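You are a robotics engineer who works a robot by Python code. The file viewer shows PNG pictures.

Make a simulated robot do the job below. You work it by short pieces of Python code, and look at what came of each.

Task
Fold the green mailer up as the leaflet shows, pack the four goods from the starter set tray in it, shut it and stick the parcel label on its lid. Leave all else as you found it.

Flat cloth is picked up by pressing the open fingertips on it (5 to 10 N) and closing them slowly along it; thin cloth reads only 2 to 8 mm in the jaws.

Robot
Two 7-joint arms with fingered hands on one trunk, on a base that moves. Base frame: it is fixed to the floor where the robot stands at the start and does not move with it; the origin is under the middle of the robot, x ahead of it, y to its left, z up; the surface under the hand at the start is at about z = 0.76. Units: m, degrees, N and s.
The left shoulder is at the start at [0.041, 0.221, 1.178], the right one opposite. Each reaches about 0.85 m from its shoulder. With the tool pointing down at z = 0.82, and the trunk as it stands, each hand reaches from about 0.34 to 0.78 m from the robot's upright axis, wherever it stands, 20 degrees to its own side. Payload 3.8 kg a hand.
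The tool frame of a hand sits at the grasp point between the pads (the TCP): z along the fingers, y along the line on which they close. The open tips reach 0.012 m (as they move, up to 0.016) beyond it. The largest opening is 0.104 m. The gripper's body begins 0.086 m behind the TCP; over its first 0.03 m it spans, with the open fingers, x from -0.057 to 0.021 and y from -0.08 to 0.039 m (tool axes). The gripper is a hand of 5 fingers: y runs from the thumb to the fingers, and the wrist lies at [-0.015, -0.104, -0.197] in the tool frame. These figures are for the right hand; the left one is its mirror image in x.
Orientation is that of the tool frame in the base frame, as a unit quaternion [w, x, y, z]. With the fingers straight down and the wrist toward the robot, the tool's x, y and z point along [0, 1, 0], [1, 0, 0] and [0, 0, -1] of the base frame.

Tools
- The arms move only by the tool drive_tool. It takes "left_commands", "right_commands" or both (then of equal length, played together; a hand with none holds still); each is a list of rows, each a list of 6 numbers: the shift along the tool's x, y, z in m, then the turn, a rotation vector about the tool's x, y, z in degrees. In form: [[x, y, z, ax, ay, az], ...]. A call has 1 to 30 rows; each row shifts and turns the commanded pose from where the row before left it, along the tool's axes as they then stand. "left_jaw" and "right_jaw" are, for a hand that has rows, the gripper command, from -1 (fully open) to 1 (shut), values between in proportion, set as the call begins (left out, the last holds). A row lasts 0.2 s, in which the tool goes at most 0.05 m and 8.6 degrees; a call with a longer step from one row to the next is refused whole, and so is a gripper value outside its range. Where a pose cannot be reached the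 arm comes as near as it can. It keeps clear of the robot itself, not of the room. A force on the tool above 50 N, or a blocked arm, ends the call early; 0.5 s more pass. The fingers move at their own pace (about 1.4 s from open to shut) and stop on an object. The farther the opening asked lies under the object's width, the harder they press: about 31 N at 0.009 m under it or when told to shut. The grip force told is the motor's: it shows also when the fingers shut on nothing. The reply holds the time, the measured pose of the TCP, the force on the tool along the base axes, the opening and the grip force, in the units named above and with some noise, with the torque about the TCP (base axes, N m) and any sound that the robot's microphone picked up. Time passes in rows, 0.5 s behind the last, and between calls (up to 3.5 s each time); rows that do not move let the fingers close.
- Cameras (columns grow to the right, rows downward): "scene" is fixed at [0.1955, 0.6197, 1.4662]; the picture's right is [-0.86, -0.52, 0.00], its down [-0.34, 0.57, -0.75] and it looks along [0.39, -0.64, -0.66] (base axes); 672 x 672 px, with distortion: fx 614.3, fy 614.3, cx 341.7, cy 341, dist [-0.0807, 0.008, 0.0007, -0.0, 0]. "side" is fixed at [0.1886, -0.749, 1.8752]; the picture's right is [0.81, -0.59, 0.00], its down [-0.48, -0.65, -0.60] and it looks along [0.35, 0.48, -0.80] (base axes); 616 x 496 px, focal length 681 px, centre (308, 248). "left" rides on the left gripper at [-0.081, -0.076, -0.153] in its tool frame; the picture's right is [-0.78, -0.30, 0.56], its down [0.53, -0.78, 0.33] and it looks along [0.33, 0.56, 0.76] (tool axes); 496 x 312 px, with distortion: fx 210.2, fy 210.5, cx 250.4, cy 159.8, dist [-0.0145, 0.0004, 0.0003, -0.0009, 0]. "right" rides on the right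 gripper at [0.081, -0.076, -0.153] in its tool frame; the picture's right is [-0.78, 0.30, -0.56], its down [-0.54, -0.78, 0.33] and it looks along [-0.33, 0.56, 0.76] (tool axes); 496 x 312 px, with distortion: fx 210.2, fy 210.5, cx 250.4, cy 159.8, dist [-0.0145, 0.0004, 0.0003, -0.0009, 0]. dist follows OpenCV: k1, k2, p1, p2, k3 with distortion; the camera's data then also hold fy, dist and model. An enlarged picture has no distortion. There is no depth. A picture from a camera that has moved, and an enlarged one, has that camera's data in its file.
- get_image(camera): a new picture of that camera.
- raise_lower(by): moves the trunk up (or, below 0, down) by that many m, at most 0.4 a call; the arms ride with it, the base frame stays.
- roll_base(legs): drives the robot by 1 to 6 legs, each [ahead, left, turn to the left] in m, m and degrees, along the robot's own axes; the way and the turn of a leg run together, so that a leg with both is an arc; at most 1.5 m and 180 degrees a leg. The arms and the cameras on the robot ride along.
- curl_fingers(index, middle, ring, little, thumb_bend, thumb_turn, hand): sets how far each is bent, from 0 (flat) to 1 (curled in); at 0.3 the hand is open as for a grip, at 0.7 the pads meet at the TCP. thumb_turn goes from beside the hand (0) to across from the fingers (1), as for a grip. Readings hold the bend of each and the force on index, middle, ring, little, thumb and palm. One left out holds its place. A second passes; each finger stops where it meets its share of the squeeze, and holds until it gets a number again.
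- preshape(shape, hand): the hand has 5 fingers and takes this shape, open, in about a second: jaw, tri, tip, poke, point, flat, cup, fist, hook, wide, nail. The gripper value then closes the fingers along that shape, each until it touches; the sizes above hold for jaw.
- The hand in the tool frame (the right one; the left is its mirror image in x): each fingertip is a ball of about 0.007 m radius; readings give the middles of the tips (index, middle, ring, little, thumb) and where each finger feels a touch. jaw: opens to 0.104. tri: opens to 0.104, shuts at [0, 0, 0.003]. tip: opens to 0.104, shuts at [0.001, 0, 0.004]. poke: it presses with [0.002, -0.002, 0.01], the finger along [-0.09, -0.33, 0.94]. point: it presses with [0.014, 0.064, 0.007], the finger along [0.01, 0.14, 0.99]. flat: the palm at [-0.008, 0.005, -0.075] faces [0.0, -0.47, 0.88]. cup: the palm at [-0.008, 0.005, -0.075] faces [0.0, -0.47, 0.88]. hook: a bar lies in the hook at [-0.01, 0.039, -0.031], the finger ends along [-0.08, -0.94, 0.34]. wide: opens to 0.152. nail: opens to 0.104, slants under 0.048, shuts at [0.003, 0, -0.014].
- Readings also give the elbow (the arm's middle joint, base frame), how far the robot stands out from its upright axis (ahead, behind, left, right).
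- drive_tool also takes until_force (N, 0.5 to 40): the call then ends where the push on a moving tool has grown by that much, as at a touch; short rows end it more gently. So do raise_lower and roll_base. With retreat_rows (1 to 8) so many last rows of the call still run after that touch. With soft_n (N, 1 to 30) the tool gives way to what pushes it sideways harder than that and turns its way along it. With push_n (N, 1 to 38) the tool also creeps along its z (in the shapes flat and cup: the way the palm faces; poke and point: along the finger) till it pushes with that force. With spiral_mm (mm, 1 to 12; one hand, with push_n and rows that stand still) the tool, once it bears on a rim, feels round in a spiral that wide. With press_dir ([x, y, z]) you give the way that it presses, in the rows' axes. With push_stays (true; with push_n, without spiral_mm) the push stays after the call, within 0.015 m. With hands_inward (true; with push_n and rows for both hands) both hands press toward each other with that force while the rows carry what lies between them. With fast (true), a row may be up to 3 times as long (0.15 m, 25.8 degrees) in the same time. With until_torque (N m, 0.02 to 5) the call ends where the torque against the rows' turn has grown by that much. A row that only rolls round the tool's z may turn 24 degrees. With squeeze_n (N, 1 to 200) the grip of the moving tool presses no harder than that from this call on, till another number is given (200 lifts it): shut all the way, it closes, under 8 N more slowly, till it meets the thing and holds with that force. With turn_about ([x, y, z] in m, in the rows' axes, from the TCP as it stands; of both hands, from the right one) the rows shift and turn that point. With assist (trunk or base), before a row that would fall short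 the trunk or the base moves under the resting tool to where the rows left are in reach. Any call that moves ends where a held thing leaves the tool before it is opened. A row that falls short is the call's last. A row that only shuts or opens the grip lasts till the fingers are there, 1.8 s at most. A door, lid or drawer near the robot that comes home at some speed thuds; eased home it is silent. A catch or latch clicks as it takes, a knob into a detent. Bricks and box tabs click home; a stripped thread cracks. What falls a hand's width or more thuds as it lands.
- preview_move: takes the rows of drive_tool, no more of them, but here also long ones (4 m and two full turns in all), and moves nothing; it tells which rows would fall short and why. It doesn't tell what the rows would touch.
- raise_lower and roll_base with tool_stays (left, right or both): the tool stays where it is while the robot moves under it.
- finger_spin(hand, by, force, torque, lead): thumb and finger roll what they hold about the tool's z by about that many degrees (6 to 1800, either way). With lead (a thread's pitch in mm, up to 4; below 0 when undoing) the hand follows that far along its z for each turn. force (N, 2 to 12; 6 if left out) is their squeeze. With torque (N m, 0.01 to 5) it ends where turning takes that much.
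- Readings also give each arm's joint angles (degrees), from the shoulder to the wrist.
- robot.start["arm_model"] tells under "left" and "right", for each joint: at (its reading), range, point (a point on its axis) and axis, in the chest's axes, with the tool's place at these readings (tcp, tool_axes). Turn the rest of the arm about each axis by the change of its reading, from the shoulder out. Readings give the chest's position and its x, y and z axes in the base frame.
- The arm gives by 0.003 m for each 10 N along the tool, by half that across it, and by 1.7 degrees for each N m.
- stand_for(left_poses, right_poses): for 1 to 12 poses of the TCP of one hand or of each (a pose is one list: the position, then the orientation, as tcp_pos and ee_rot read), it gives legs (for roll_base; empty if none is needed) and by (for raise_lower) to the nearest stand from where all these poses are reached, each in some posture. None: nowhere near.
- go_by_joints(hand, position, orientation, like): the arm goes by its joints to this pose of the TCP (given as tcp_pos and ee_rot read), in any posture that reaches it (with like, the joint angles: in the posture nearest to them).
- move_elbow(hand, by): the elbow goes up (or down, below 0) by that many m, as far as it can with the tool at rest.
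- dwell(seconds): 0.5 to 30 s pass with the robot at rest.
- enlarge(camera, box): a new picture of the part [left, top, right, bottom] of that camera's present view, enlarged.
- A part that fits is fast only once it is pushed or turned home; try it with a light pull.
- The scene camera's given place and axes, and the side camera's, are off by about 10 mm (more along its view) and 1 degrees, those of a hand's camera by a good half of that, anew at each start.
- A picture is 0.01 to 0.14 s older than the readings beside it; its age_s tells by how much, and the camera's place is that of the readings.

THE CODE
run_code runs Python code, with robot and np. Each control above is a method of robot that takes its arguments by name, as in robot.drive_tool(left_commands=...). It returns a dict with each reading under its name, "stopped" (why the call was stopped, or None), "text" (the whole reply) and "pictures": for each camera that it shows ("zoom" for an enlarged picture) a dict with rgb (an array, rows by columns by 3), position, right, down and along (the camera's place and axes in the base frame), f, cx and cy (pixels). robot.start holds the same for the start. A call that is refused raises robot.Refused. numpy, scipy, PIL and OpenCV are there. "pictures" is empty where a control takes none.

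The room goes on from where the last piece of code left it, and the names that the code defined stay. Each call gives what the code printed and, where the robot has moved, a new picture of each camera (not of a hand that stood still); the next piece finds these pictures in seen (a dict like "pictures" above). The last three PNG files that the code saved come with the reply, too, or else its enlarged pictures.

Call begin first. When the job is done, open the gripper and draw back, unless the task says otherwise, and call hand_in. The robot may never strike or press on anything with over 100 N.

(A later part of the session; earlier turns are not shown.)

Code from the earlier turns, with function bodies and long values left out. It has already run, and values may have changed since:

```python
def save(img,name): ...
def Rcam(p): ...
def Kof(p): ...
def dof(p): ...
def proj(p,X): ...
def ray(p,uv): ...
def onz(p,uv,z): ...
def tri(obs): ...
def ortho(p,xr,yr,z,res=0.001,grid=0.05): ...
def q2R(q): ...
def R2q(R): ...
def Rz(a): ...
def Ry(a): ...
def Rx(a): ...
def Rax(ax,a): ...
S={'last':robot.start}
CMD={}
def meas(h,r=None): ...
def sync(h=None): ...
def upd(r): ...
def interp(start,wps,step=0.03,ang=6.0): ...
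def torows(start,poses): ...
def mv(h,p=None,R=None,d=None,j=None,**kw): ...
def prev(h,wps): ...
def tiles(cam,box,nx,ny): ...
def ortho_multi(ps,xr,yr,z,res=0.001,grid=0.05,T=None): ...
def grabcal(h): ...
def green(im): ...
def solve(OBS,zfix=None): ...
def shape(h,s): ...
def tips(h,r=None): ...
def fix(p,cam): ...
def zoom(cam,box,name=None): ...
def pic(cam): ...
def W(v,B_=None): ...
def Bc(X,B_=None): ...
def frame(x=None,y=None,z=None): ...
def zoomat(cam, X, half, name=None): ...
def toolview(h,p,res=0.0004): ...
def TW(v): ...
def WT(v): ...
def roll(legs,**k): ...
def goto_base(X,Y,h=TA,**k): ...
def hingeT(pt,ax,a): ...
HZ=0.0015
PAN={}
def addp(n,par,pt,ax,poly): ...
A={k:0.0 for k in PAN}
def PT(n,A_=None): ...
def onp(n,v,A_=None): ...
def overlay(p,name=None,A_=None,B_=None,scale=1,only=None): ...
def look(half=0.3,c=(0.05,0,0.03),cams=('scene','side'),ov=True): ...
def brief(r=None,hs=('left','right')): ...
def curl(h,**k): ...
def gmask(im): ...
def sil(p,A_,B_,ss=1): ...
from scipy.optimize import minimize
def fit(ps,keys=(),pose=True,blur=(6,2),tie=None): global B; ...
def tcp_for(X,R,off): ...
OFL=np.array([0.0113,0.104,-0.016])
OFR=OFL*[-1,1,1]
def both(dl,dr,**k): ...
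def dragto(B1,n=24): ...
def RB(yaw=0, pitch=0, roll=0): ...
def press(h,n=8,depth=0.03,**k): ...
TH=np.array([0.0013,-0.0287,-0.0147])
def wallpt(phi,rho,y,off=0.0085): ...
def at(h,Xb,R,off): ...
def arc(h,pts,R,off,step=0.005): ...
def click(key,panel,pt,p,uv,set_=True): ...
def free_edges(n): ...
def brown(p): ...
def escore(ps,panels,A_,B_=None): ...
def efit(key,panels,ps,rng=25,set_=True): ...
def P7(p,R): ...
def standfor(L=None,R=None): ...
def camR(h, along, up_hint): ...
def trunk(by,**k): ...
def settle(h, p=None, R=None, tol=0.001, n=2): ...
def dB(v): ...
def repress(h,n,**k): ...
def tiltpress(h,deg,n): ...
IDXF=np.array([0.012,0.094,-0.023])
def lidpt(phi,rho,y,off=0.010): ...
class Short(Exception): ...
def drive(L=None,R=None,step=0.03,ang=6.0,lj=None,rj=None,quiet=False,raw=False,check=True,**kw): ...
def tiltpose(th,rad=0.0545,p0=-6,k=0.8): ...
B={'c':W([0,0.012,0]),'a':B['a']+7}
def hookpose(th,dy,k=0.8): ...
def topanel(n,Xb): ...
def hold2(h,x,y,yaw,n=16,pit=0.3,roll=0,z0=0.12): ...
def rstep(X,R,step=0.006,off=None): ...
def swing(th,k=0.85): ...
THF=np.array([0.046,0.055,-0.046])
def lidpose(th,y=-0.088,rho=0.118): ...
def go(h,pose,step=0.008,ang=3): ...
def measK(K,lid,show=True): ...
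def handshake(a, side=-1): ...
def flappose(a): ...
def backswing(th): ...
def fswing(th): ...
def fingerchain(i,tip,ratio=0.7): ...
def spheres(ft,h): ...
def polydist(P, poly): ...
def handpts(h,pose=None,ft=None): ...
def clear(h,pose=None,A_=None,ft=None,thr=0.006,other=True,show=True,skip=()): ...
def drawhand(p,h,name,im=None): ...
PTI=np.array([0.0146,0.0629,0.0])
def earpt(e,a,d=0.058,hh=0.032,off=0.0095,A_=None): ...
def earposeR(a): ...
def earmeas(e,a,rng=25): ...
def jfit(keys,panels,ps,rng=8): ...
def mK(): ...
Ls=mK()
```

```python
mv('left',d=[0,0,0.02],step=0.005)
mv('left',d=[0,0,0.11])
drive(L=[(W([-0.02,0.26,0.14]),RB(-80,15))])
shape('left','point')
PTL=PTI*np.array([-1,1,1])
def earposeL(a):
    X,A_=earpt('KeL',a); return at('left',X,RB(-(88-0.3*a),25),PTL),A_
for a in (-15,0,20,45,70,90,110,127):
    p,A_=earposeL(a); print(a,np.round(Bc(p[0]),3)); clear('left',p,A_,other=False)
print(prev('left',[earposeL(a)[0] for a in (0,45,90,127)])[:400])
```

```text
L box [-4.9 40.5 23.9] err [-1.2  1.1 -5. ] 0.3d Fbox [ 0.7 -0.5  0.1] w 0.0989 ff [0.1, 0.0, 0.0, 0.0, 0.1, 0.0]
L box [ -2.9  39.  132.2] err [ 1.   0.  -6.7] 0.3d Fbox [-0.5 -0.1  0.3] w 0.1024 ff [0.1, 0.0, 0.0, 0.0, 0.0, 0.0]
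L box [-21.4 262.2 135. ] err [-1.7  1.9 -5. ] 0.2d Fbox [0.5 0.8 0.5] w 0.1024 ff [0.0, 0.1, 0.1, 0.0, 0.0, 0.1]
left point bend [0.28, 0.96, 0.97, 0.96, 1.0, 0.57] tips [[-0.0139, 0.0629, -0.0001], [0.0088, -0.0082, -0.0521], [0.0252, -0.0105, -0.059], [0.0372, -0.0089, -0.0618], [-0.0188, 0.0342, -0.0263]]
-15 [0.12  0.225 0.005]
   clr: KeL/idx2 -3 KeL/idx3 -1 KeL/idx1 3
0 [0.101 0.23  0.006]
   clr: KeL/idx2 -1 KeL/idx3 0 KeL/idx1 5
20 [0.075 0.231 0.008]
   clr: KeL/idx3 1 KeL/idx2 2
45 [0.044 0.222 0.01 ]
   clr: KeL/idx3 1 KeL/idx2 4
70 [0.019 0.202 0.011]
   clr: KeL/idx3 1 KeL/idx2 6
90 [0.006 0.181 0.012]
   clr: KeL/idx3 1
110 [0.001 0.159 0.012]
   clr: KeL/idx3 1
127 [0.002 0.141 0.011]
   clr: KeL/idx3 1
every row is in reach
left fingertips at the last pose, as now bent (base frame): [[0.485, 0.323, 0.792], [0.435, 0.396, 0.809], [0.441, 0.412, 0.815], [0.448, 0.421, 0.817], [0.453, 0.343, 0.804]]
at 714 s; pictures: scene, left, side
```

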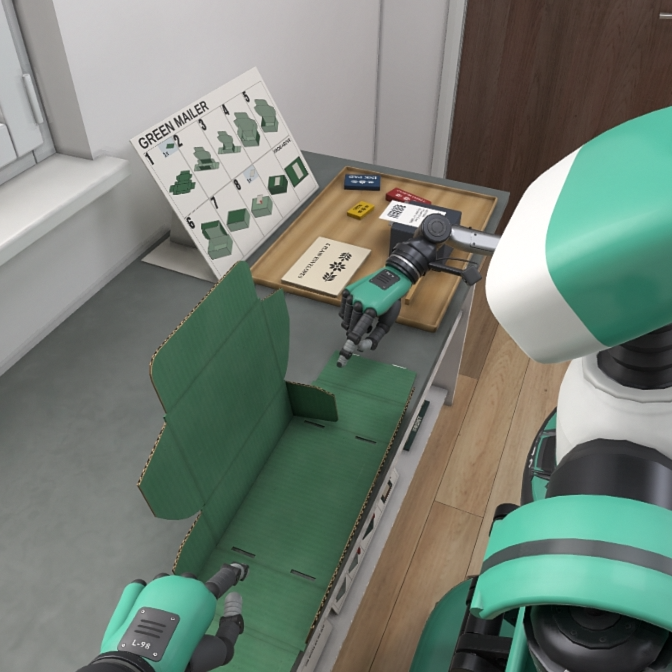

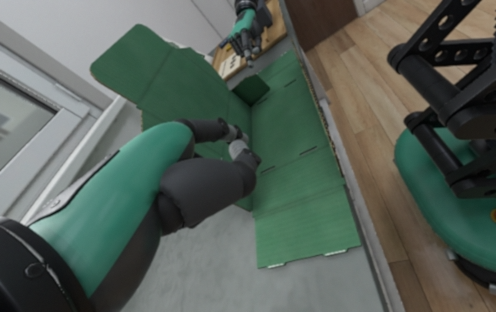

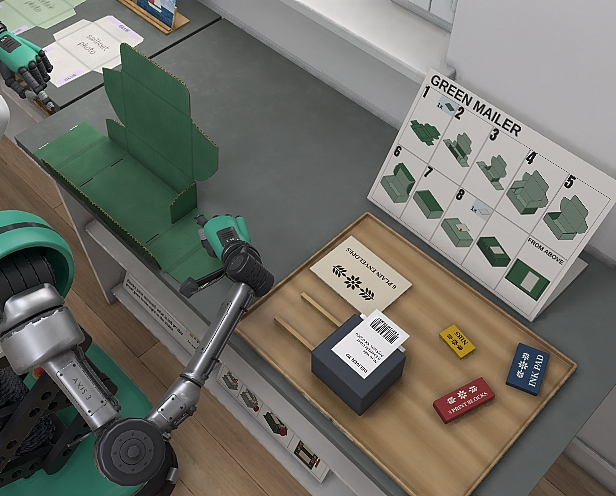

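```python
ps=[zoomat(c,W([0.03,0,0.06]),0.33) for c in ('scene','side')]
fit(ps,keys=('K','lid'))
mv('right',d=[0,0,0.1])
shape('right','tip')
R=RB(88,0.3)
for z in (0.12,0.011):
    clear('right',(W([-0.003,-0.03,z]),R),thr=0.012)
```

```text
B [0.4999 0.163  0.76  ] 9.56 {'K': np.float64(85.4), 'lid': np.float64(-4.5)}
R box [  15.7 -246.5  139.4] err [-0.8 -3.   0.7] 0.3d Fbox [-0.4  0.5  0.4] w 0.0963 ff [0.0, 0.0, 0.0, 0.0, 0.0, 0.0]
right tip bend [0.3, 0.94, 0.96, 0.97, 0.33, 0.97] tips [[0.0005, 0.0598, 0.0023], [-0.0092, -0.005, -0.0474], [-0.0251, -0.0081, -0.0571], [-0.0359, -0.009, -0.063], [0.0008, -0.056, 0.0032]]
   clr: 
   clr: base/th3 -3 base/idx3 -1 table/th3 -0 table/idx3 2
at 716 s; pictures: scene, right, side, 807_zoom.png, 808_zoom.png
```

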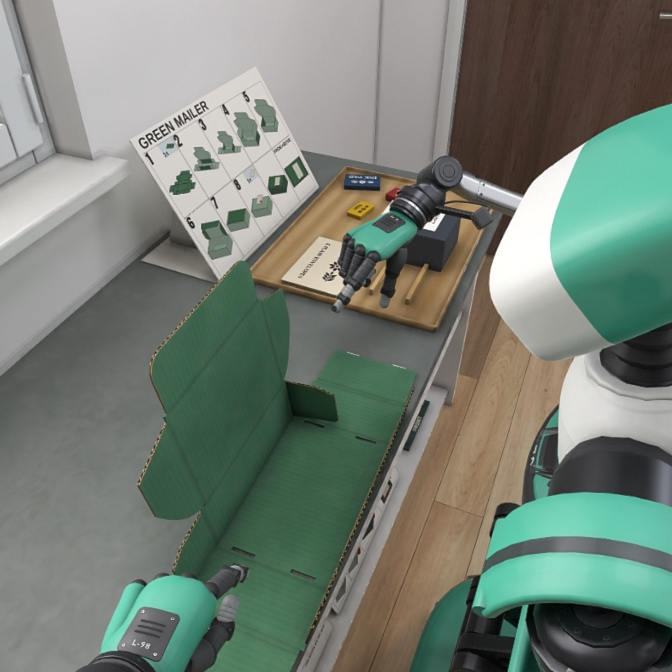

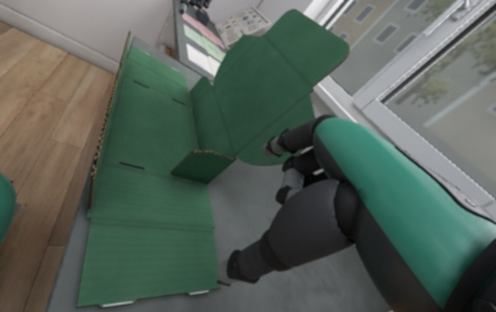

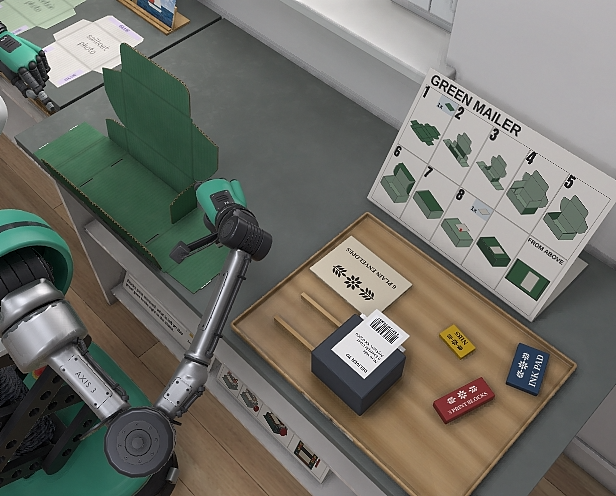

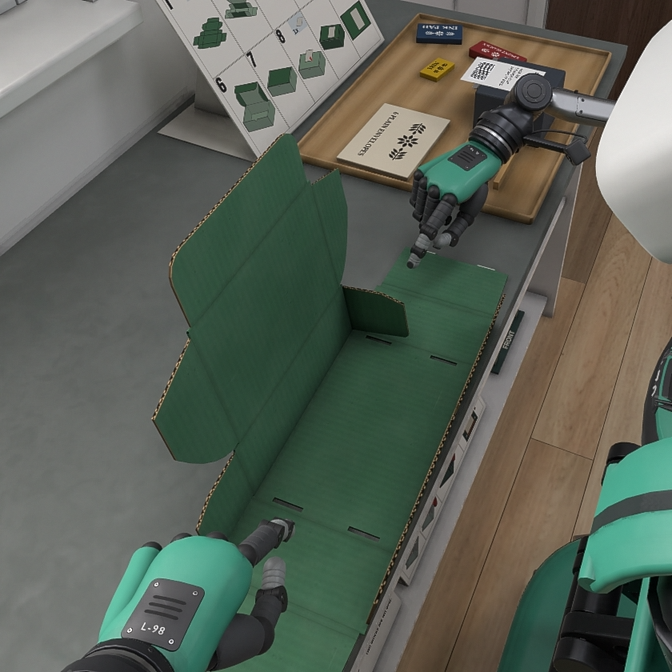

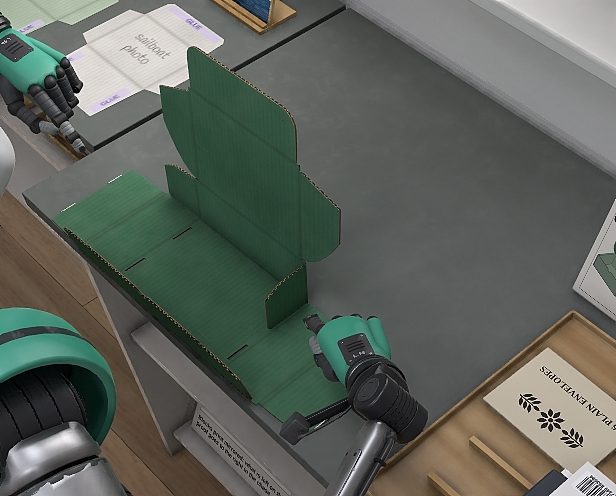

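```python
hold2('right',-0.003,-0.038,88)
for a in (0,70,110,127):
    p,A_=earposeL(a); print(a); clear('left',p,A_)
p0,_=earposeL(-12)
pre=(p0[0]+dB([0.0,0.06,0.0]),p0[1]); pre_hi=(p0[0]+dB([0.0,0.09,0.1]),p0[1]); pre2=(p0[0]+dB([0.0,0.09,0.0]),p0[1])
for q in interp(CMD['left'],[pre_hi,pre2,p0],0.03,10):
    print(np.round(Bc(q[0]),3),end=''); clear('left',q,thr=0.015)
```

```text
R box [ -5.9 -39.8   9.9] err [0. 0. 0.] 0.0d Fbox [-0.6 -2.3 16.8] w 0.0879 ff [6.2, 0.0, 0.1, 0.1, 10.3, 0.0]
0
   clr: KeL/idx2 -1 KeL/idx3 0 KeL/idx1 5
70
   clr: KeL/idx3 1 KeL/idx2 6
110
   clr: KeL/idx3 1
127
   clr: KeL/idx3 1
[0.004 0.268 0.134]   clr: 
[0.027 0.278 0.128]   clr: 
[0.049 0.287 0.123]   clr: 
[0.072 0.297 0.117]   clr: 
[0.094 0.307 0.111]   clr: 
[0.117 0.316 0.105]   clr: 
[0.117 0.316 0.08 ]   clr: 
[0.117 0.316 0.055]   clr: 
[0.117 0.316 0.03 ]   clr: 
[0.117 0.316 0.005]   clr: 
[0.117 0.286 0.005]   clr: 
[0.117 0.256 0.005]   clr: 
[0.117 0.226 0.005]   clr: KeL/idx2 12 KeL/idx3 13 KeL/idx1 14
at 724 s; pictures: scene, right, side
```

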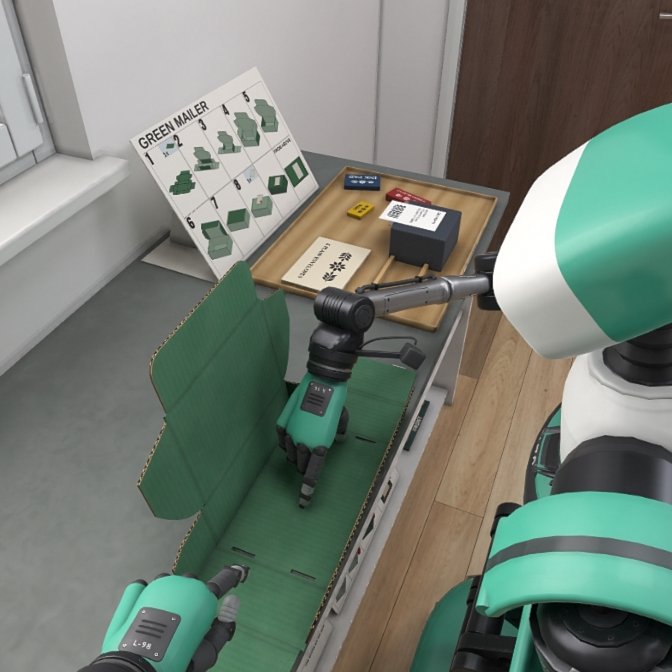

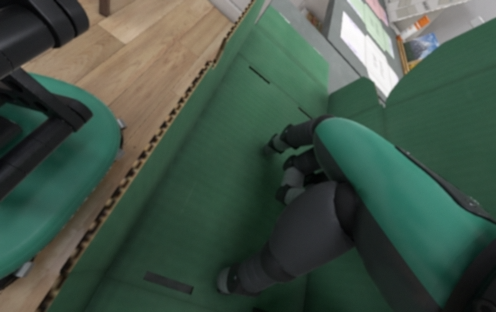

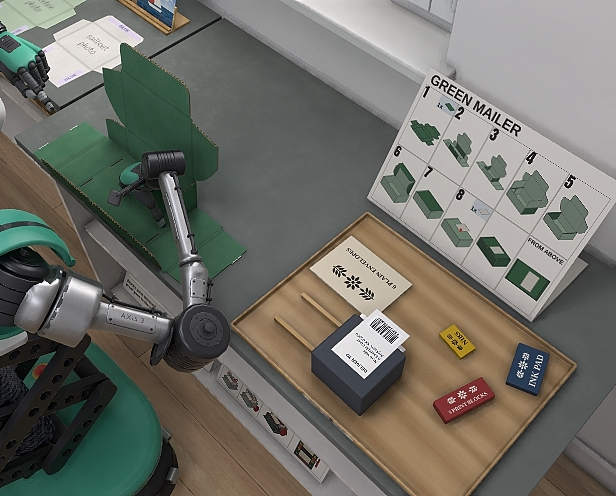

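```python
drive(L=[pre_hi,pre2],step=0.03)
drive(L=[p0],step=0.015)
def sweep(h,posef,angles,step=0.006,ang=3):
    o='left' if h=='right' else 'right'
    for a in angles:
        p=posef(a); p=p[0] if isinstance(p[1],dict) else p
        r=drive(**{h[0].upper():[p]},step=step,ang=ang,quiet=True)
        print(a,r[h+'_finger forces'],np.round(np.array(r[h+'_force'])@Rz(B['a']),1),'err',np.round((meas(h,r)[0]-CMD[h][0])@Rz(B['a'])*1000,1),'hold',r[o+'_finger forces'],r['stopped'] or '', r.get('sound') or '')
        if r['stopped']: break
sweep('left',earposeL,[0,15,30,45,60])
```

```text
L box [115.6 320.9   1.5] err [-1.6  4.4 -3.6] 0.4d Fbox [-0.  -0.1  0.6] w 0.0001 ff [0.0, 0.0, 0.0, 0.0, 0.0, 0.0]
L box [115.9 229.6   0.3] err [-1.1  3.1 -4.8] 0.4d Fbox [ 0.2 -0.5  0.1] w 0.0001 ff [0.0, 0.0, 0.0, 0.1, 0.0, 0.1]
0 [0.1, 0.0, 0.0, 0.0, 0.1, 0.0] [-0.1 -1.1 -0.3] err [-0.3  3.7 -5.8] hold [8.8, 0.0, 0.1, 0.0, 8.3, 0.1]  
15 [0.6, 0.0, 0.1, 0.0, 0.0, 0.0] [ 0.6 -0.4  0.4] err [-0.4  3.2 -6.3] hold [9.4, 0.0, 0.1, 0.1, 8.2, 0.1]  
30 [0.9, 0.0, 0.0, 0.1, 0.0, 0.1] [0.6 0.3 0.7] err [ 0.8  3.5 -6. ] hold [9.3, 0.0, 0.0, 0.0, 8.2, 0.0]  
45 [1.2, 0.0, 0.0, 0.0, 0.1, 0.1] [ 0.7  0.2 -0.3] err [-0.6  2.4 -5. ] hold [9.6, 0.0, 0.0, 0.1, 7.8, 0.0]  
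60 [0.8, 0.0, 0.0, 0.1, 0.0, 0.0] [ 0.5  1.2 -1. ] err [-0.7  3.8 -6. ] hold [9.8, 0.0, 0.1, 0.0, 7.1, 0.0]
at 740 s; pictures: scene, left, side
```

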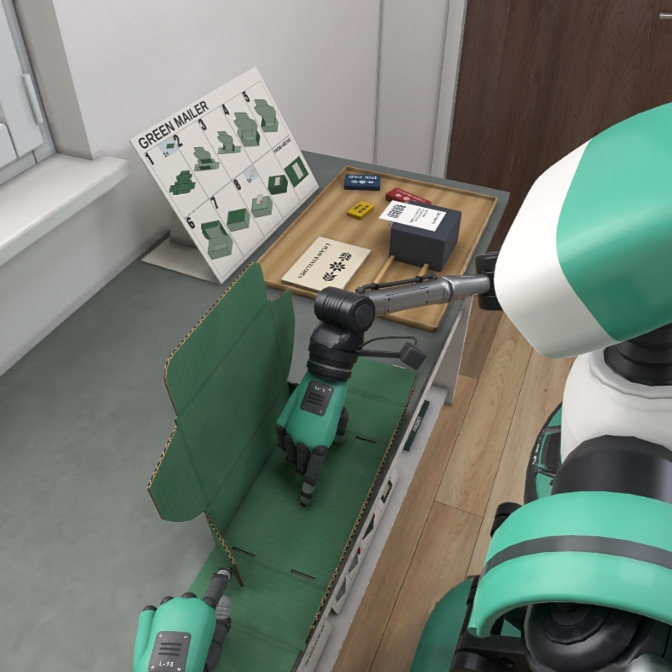

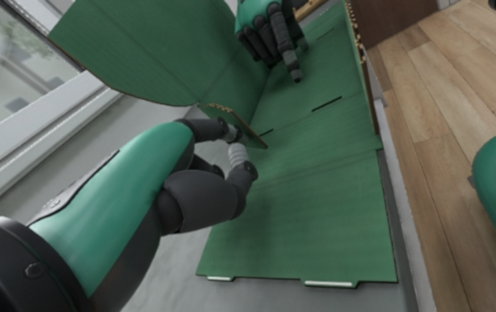

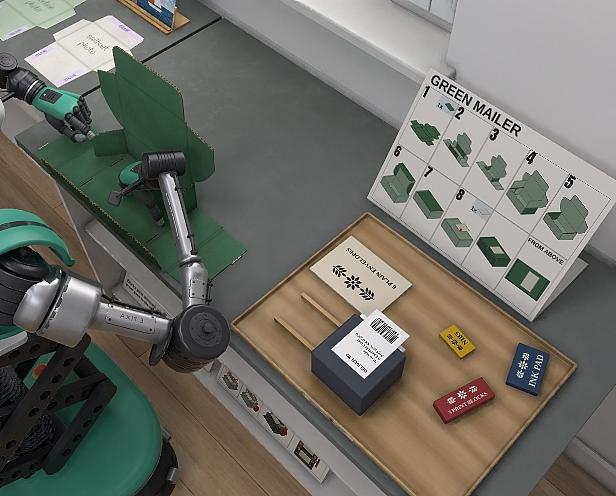

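```python
sync('left')
sweep('left',earposeL,[70,85,100,112,120,127])
Ls=earmeas('KeL',122)
jfit(('K',),['K','lid','tuck'],[zoomat(c,W([0.08,0,0.15]),0.25) for c in ('scene','side')])
```

```text
70 [0.7, 0.0, 0.0, 0.0, 0.0, 0.1] [ 0.2  1.  -0.8] err [ 1.1 -0.7  0.8] hold [7.1, 0.0, 0.0, 0.0, 10.3, 0.0]  
85 [0.7, 0.0, 0.1, 0.0, 0.1, 0.1] [0.7 0.2 0. ] err [ 0.7 -0.6  0.6] hold [9.6, 0.1, 0.0, 0.0, 7.1, 0.0]  
100 [0.6, 0.1, 0.0, 0.0, 0.0, 0.0] [-0.   1.1 -0.6] err [ 0.3 -1.3  1.6] hold [9.2, 0.0, 0.0, 0.0, 7.5, 0.0]  
112 [0.6, 0.1, 0.1, 0.0, 0.1, 0.0] [ 0.2 -0.4  0.1] err [-0.1 -1.   1.2] hold [9.3, 0.1, 0.1, 0.1, 7.5, 0.0]  
120 [0.7, 0.1, 0.0, 0.0, 0.1, 0.0] [ 0.5  0.3 -0.5] err [ 0.1 -1.7  0.2] hold [9.1, 0.0, 0.0, 0.0, 7.4, 0.0]  
127 [1.0, 0.0, 0.0, 0.0, 0.0, 0.1] [-0.6  0.2  0.1] err [0.3 0.5 1.2] hold [9.4, 0.0, 0.1, 0.1, 7.3, 0.0]  
KeL = 130.5 per view [131.  127.5] [0.15 0.23]
{'K': 83.6} 0.52
at 753 s; pictures: scene, left, side, a.png, b.png
```

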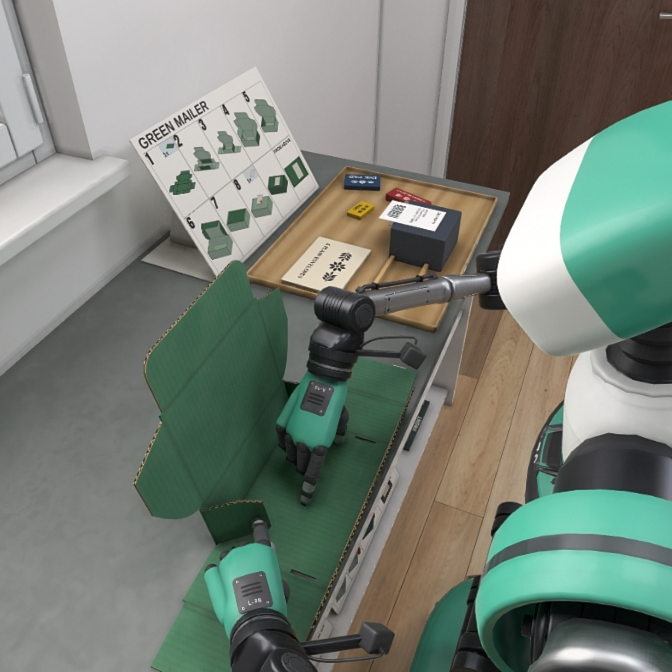

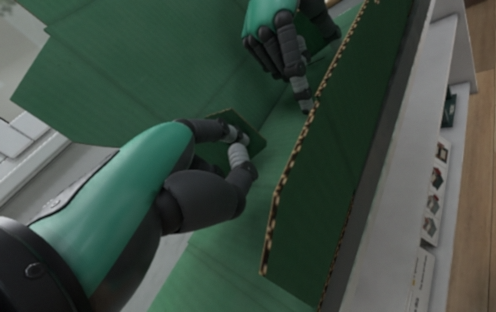

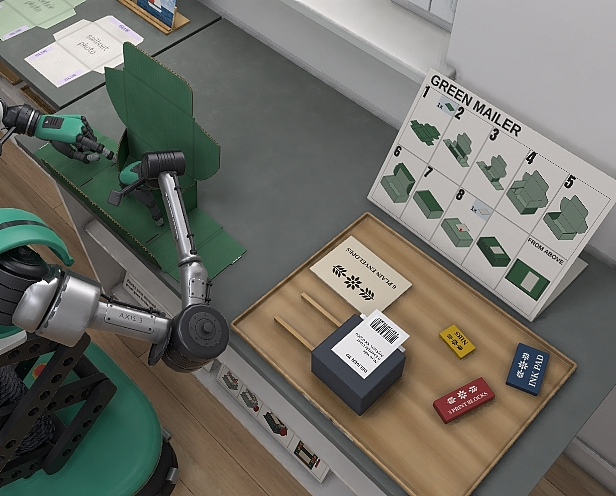

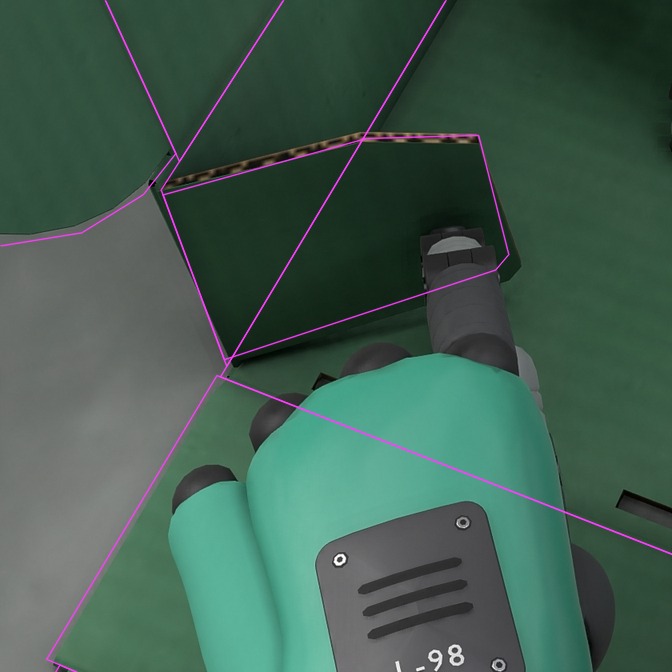

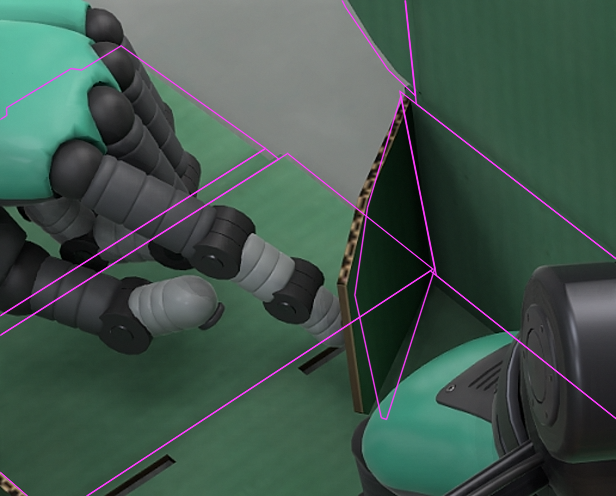

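```python
sweep('left',earposeL,[110,95,80])
mv('left',d=dB([0,0.05,0.02]))
mv('left',d=dB([0,0.01,0.06]))
jfit(('K','lid'),['K','lid','tuck'],[zoomat(c,W([0.08,0,0.15]),0.25) for c in ('scene','side')])
Ls=earmeas('KeL',90,rng=15)
```

```text
110 [0.3, 0.0, 0.1, 0.0, 0.0, 0.1] [-0.1 -0.3  0. ] err [-0.2 -1.2  1.1] hold [9.4, 0.0, 0.1, 0.0, 6.8, 0.1]  
95 [0.0, 0.1, 0.0, 0.0, 0.0, 0.1] [-0.1  0.  -0.8] err [ 0.7 -0.2  0.9] hold [9.8, 0.0, 0.0, 0.1, 7.2, 0.1]  
80 [0.0, 0.0, 0.0, 0.1, 0.1, 0.0] [ 1.4 -0.4 -0.5] err [-0.2 -0.2  0.3] hold [8.1, 0.1, 0.1, 0.0, 7.8, 0.1]  
L box [ 12.2 241.1  34.2] err [-0.7 -1.1  1.3] 0.5d Fbox [1.3 1.2 0.7] w 0.0 ff [0.1, 0.1, 0.0, 0.0, 0.1, 0.1]
L box [ 11.4 251.1  94.5] err [-1.5 -1.3  1.6] 0.4d Fbox [ 0.7 -0.1 -0.9] w 0.0 ff [0.1, 0.1, 0.0, 0.0, 0.0, 0.0]
{'K': 83.3, 'lid': -4.1} 0.52
KeL = 99.0 per view [99. 96.] [0.41 0.36]
at 764 s; pictures: scene, left, side, a.png, b.png
```

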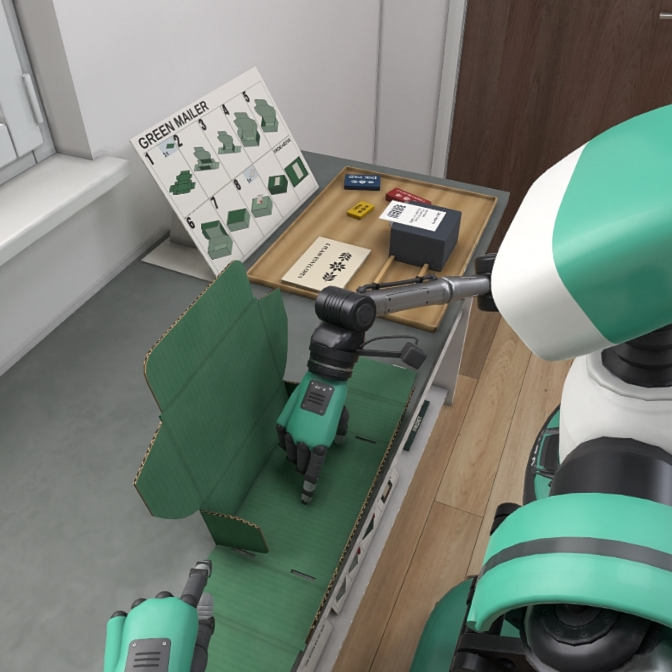

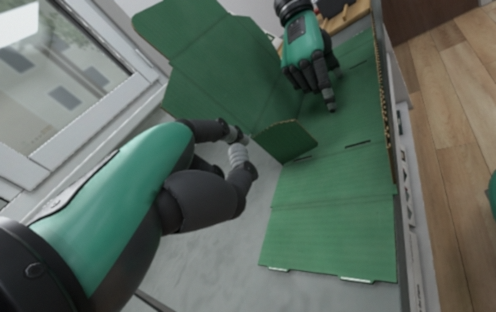

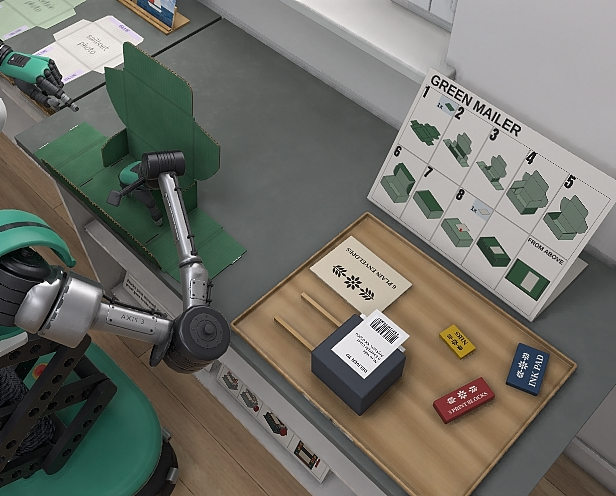

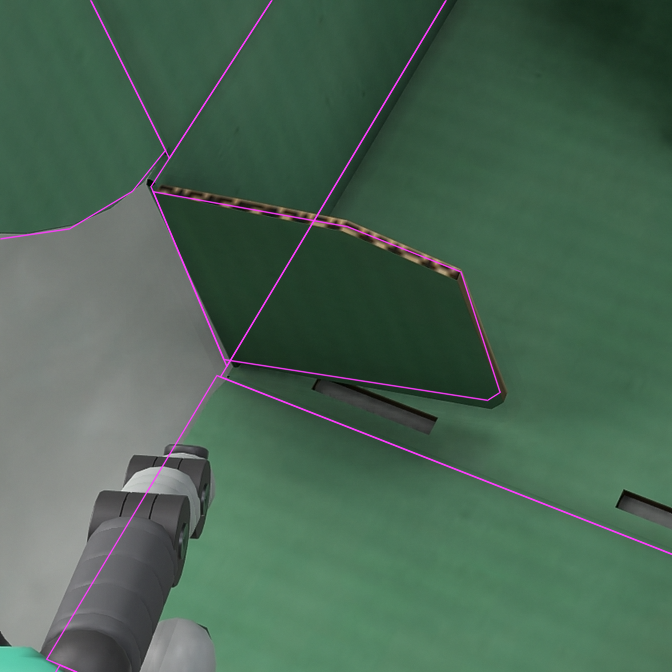

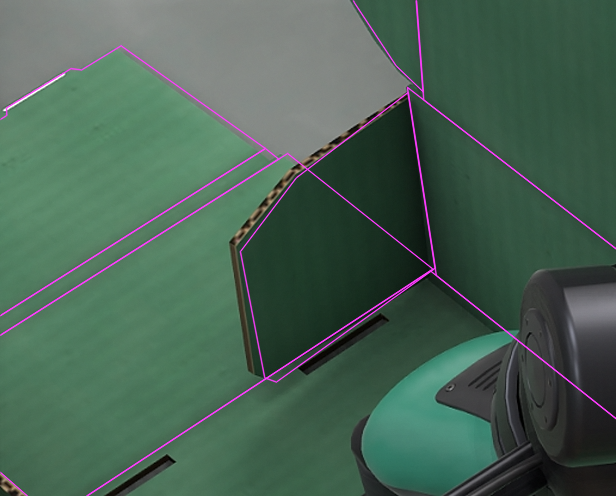

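```python
print(PAN['KeL'][3], PAN['FeL'][3], PAN['IL'][3], PAN['SL'][3], PAN['DL'][3], PAN['tuck'][3], PAN['F'][3],PAN['K'][3],PAN['lid'][3],sep='\n')
A['KeL']=96
def earback(a):
    X,A_=earpt('KeL',a,d=0.052,hh=0.055,off=-0.0085); return at('left',X,RB(-80,-8),PTL),A_
for a in (106,96,80,68):
    p,A_=earback(a); print(a,np.round(Bc(p[0]),3)); clear('left',p,A_,thr=0.01)
print(prev('left',[earback(a)[0] for a in (106,68)])[:200])
```

```text
[[0.0795 0.115  0.0015]
 [0.0795 0.183  0.0015]
 [0.084  0.187  0.0015]
 [0.134  0.187  0.0015]
 [0.146  0.162  0.0015]
 [0.149  0.115  0.0015]]
[[-0.0795  0.115   0.0015]
 [-0.0795  0.183   0.0015]
 [-0.084   0.187   0.0015]
 [-0.134   0.187   0.0015]
 [-0.146   0.162   0.0015]
 [-0.149   0.115   0.0015]]
[[-0.074   0.2     0.0015]
 [ 0.074   0.2     0.0015]
 [ 0.0705  0.273   0.0015]
 [ 0.055   0.273   0.0015]
 [ 0.053   0.276   0.0015]
 [ 0.028   0.276   0.0015]
 [ 0.026   0.273   0.0015]
 [-0.026   0.273   0.0015]
 [-0.028   0.276   0.0015]
 [-0.053   0.276   0.0015]
 [-0.055   0.273   0.0015]
 [-0.0705  0.273   0.0015]]
[[-0.0775  0.118   0.0015]
 [ 0.0775  0.118   0.0015]
 [ 0.0775  0.193   0.0015]
 [-0.0775  0.193   0.0015]]
[[0.154  0.107  0.0015]
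 [0.156  0.12   0.0015]
 [0.168  0.139  0.0015]
 [0.19   0.158  0.0015]
 [0.216  0.173  0.0015]
 [0.27   0.173  0.0015]
 [0.294  0.107  0.0015]]
[[ 0.3005 -0.102   0.0015]
 [ 0.3005  0.102   0.0015]
 [ 0.35    0.102   0.0015]
 [ 0.363   0.097   0.0015]
 [ 0.369   0.084   0.0015]
 [ 0.369  -0.084   0.0015]
 [ 0.363  -0.097   0.0015]
 [ 0.35   -0.102   0.0015]]
[[-0.0765 -0.115   0.0015]
 [-0.0765  0.115   0.0015]
 [-0.151   0.115   0.0015]
 [-0.151   0.01    0.0015]
 [-0.141   0.      0.0015]
 [-0.151  -0.01    0.0015]
 [-0.151  -0.115   0.0015]]
[[ 0.0765 -0.115   0.0015]
 [ 0.0765  0.115   0.0015]
 [ 0.151   0.115   0.0015]
 [ 0.151  -0.115   0.0015]]
[[ 0.151  -0.107   0.0015]
 [ 0.151   0.107   0.0015]
 [ 0.3005  0.107   0.0015]
 [ 0.3005 -0.107   0.0015]]
106 [0.039 0.156 0.07 ]
   clr: DL/lit1 -0 DL/lit2 -0 KeL/idx3 -0 DL/palm 1 KeL/idx2 3 DL/lit3 7
96 [0.036 0.165 0.071]
   clr: KeL/idx3 -0 KeL/idx2 3 DL/lit1 3 DL/lit2 3 DL/palm 4
80 [0.034 0.18  0.071]
   clr: KeL/idx3 -1 KeL/idx2 2 DL/lit1 5 DL/lit2 6 DL/palm 6
68 [0.035 0.19  0.071]
   clr: KeL/idx3 -1 KeL/idx2 2 DL/lit1 5 DL/palm 5
every row is in reach
left fingertips at the last pose, as now bent (base frame): [[0.483, 0.361, 0.823], [0.484, 0.427, 0.889], [0.499, 0.433, 0.896], [0.51, 0.438, 0.9], [0.47, 0.386, 0.854]]
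at 766 s; pictures: scene, side
```

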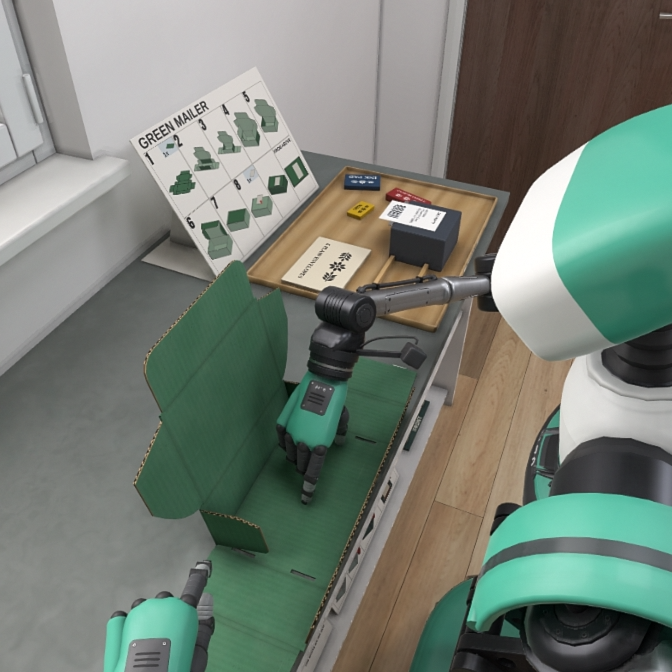

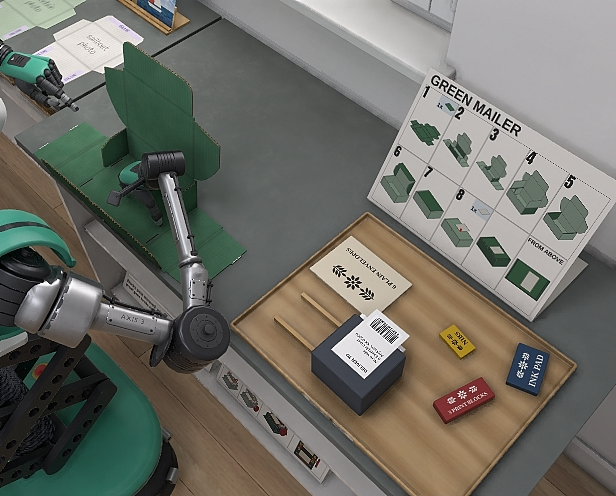

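```python
def earback(a):
    X,A_=earpt('KeL',a,d=0.054,hh=0.054,off=-0.0085); return at('left',X,RB(-62,-5),PTL),A_
for a in (108,96,80,68):
    p,A_=earback(a); print(a,np.round(Bc(p[0]),3)); clear('left',p,A if a>96 else A_,thr=0.012)
p,_=earback(108); hi=(p[0]+[0,0,0.045],p[1])
for q in interp(CMD['left'],[hi],0.03,10): clear('left',q,thr=0.012)
drive(L=[hi]); drive(L=[p],step=0.008)
sweep('left',earback,[96,86,78,72])
sweep('left',earback,[85,100])
mv('left',d=[0,0,0.045]); mv('left',d=dB([-0.02,0.08,0.0]))
Ls=earmeas('KeL',90,rng=15)
```

```text
108 [0.018 0.152 0.066]
   clr: KeL/idx3 10 KeL/idx2 12
96 [0.014 0.163 0.067]
   clr: KeL/idx3 -1 KeL/idx2 1
80 [0.012 0.178 0.067]
   clr: KeL/idx3 -1 KeL/idx2 1
68 [0.013 0.19  0.067]
   clr: KeL/idx3 -1 KeL/idx2 1
   clr: 
   clr: 
   clr: 
   clr: 
L box [ 18.2 151.5 112.7] err [ 0.5 -0.9  1.4] 0.1d Fbox [ 0.6 -0.3  0.2] w 0.0 ff [0.1, 0.1, 0.0, 0.1, 0.1, 0.1]
L box [ 17.7 151.3  67.7] err [ 0.  -1.1  1.4] 0.2d Fbox [0.4 0.1 0.6] w 0.0 ff [0.0, 0.0, 0.0, 0.0, 0.0, 0.0]
96 [0.0, 0.0, 0.0, 0.1, 0.0, 0.0] [ 0.5  0.4 -0.8] err [-0.8 -1.1  0.6] hold [10.6, 0.1, 0.1, 0.1, 5.7, 0.0]  
86 [0.1, 0.0, 0.0, 0.0, 0.0, 0.0] [-0.2 -0.7 -0.6] err [ 0.5 -1.8 -0.2] hold [10.6, 0.1, 0.0, 0.1, 5.7, 0.0]  
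78 [0.1, 0.1, 0.0, 0.0, 0.0, 0.0] [-0.5  0.4 -0.1] err [ 1.8 -0.6  1. ] hold [9.8, 0.1, 0.1, 0.0, 6.7, 0.0]  
72 [0.2, 0.0, 0.1, 0.0, 0.0, 0.0] [ 0.4 -0.7  0.1] err [ 0.1 -1.4  0.9] hold [10.6, 0.0, 0.1, 0.0, 6.2, 0.0]  
85 [0.0, 0.0, 0.0, 0.1, 0.0, 0.0] [ 0.7  0.1 -0.9] err [ 1.4 -0.9  0.3] hold [10.5, 0.1, 0.0, 0.0, 6.0, 0.1]  
100 [0.1, 0.0, 0.0, 0.1, 0.0, 0.0] [0.1 0.1 0.4] err [ 0.  -1.6  0.9] hold [9.5, 0.0, 0.0, 0.0, 6.8, 0.0]  
L box [ 14.6 160.3 113.1] err [-0.4  0.8  1.5] 0.2d Fbox [-0.2 -0.1 -0.8] w 0.0 ff [0.0, 0.1, 0.0, 0.0, 0.1, 0.1]
L box [ -4.5 238.1 112.2] err [ 0.8 -1.2  0.6] 0.3d Fbox [ 0.4 -0.2  0.5] w 0.0 ff [0.0, 0.1, 0.1, 0.1, 0.1, 0.0]
KeL = 87.0 per view [87. 84.] [0.45 0.31]
at 782 s; pictures: scene, left, side, a.png, b.png
```

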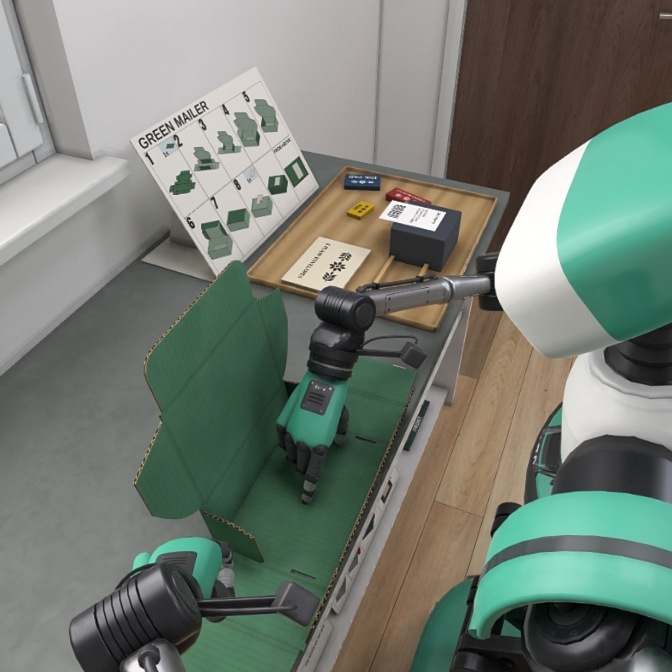

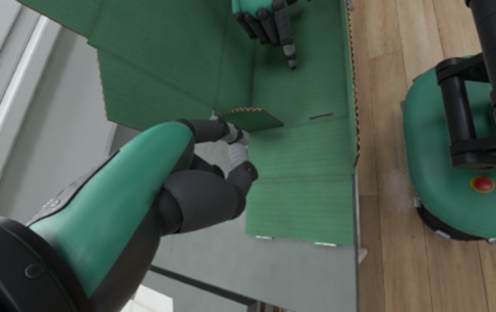

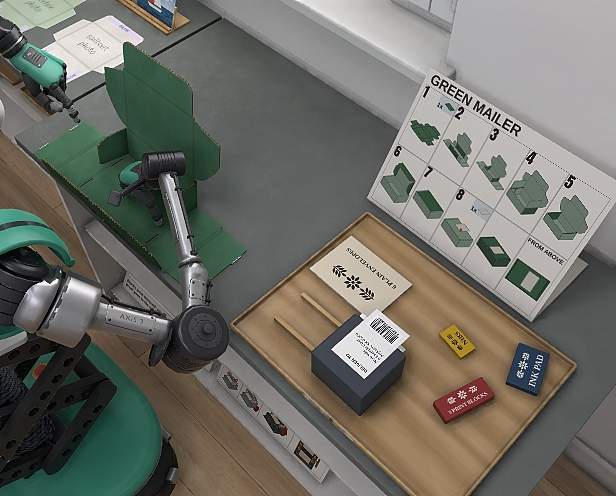

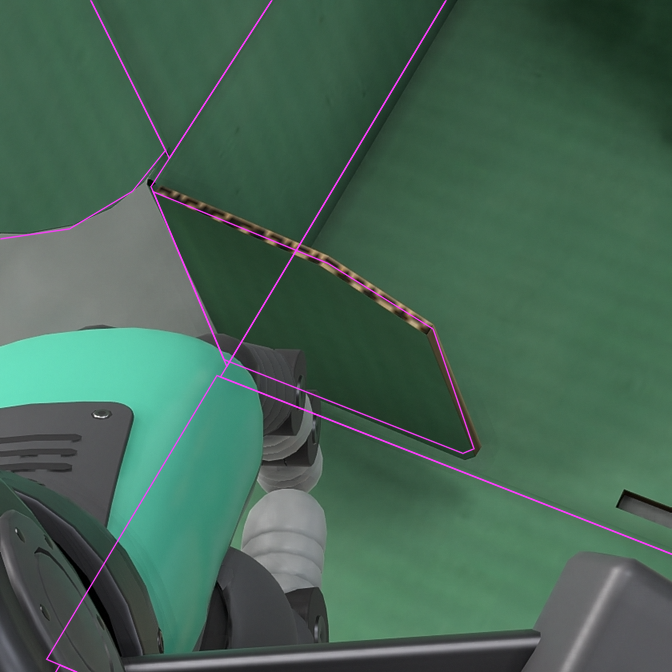

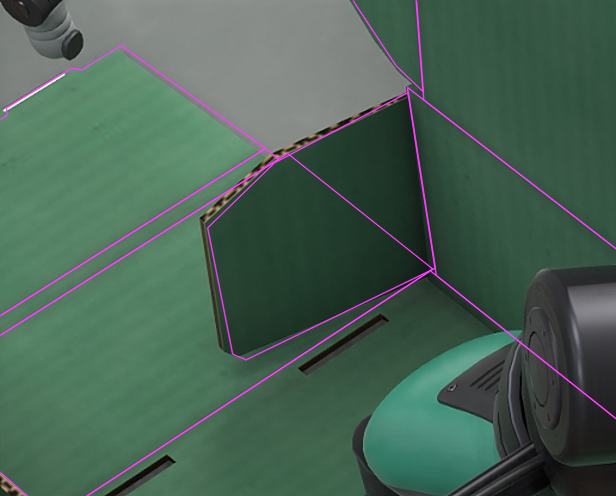

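```python
A['KeL']=85.5
mv('right',d=[0,0,0.02],step=0.005); sync('right')
mv('right',d=[0,0,0.09])
goto_base(0.01,0.15)
ps=[zoomat(c,W([0.03,0,0.06]),0.33) for c in ('scene','side')]
fit(ps,keys=('K','lid'))
ps=[zoomat(c,W([-0.08,0,0.04]),0.2) for c in ('scene','side')]
efit('F',['F','FeL','FeR'],ps,rng=12)
overlay(ps[0],'a.png'); overlay(ps[1],'b.png')
Rh=(W([0.005,0.0,0.011]),RB(88,0.3))
def fpose(phi):
    A_=dict(A);A_['F']=phi
    return at('left',wallpt(phi,0.06,0.035),RB(-45,10-0.0*(phi-80)),PTL),A_
ft=S['last']['right_fingertips']
for phi in (72,80,100,112,124):
    p,A_=fpose(phi); print(phi,np.round(Bc(p[0]),3)); clear('left',p,A_,thr=0.01,other=(Rh,ft)); clear('right',Rh,A_,thr=0.01,other=False,skip=('base',))
print(prev('left',[fpose(a)[0] for a in (72,100,124)])[:200])
```

```text
R box [ -4.1 -39.3  25.2] err [ 1.7  0.8 -4.7] 0.5d Fbox [ 0.3  0.6 -0.1] w 0.092 ff [0.0, 0.0, 0.0, 0.0, 0.1, 0.1]
R box [ -4.8 -38.7 115. ] err [-0.8  0.5 -0.2] 0.1d Fbox [ 0.4 -0.5  0.7] w 0.092 ff [0.0, 0.0, 0.1, 0.0, 0.0, 0.1]
base [-0.0097, 0.1487, 8.2] None
B [0.4998 0.1622 0.76  ] 9.58 {'K': np.float64(83.6), 'lid': np.float64(-3.9)}
F = 78.5 per view [78.5 78.5] [0.58 0.22]
72 [-0.137  0.089  0.045]
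   clr: F/idx2 -5 F/idx3 -5 F/ring1 7 F/ring2 7 F/mid1 10 F/mid2 10
   clr: table/th3 1 table/idx3 2
80 [-0.129  0.089  0.048]
   clr: F/idx2 -3 F/idx3 -3 F/ring1 9 F/ring2 9
   clr: table/th3 1 table/idx3 2
100 [-0.108  0.089  0.051]
   clr: F/idx3 -0 F/idx2 3
   clr: table/th3 1 table/idx3 2
112 [-0.095  0.089  0.049]
   clr: F/idx3 0 F/idx2 6
   clr: table/th3 1 table/idx3 2
124 [-0.083  0.089  0.045]
   clr: F/idx3 0 F/idx2 9
   clr: table/th3 1 table/idx3 2
left hand would fall short: row 1, 2, 3 (row 1: joint 4 at its end (1 is at the shoulder); short by 0.103 m and 13.0 degrees; the last pose is in reach with the trunk moved by 0.05 m; with assist the
at 793 s; pictures: scene, right, left, side, a.png, b.png
```

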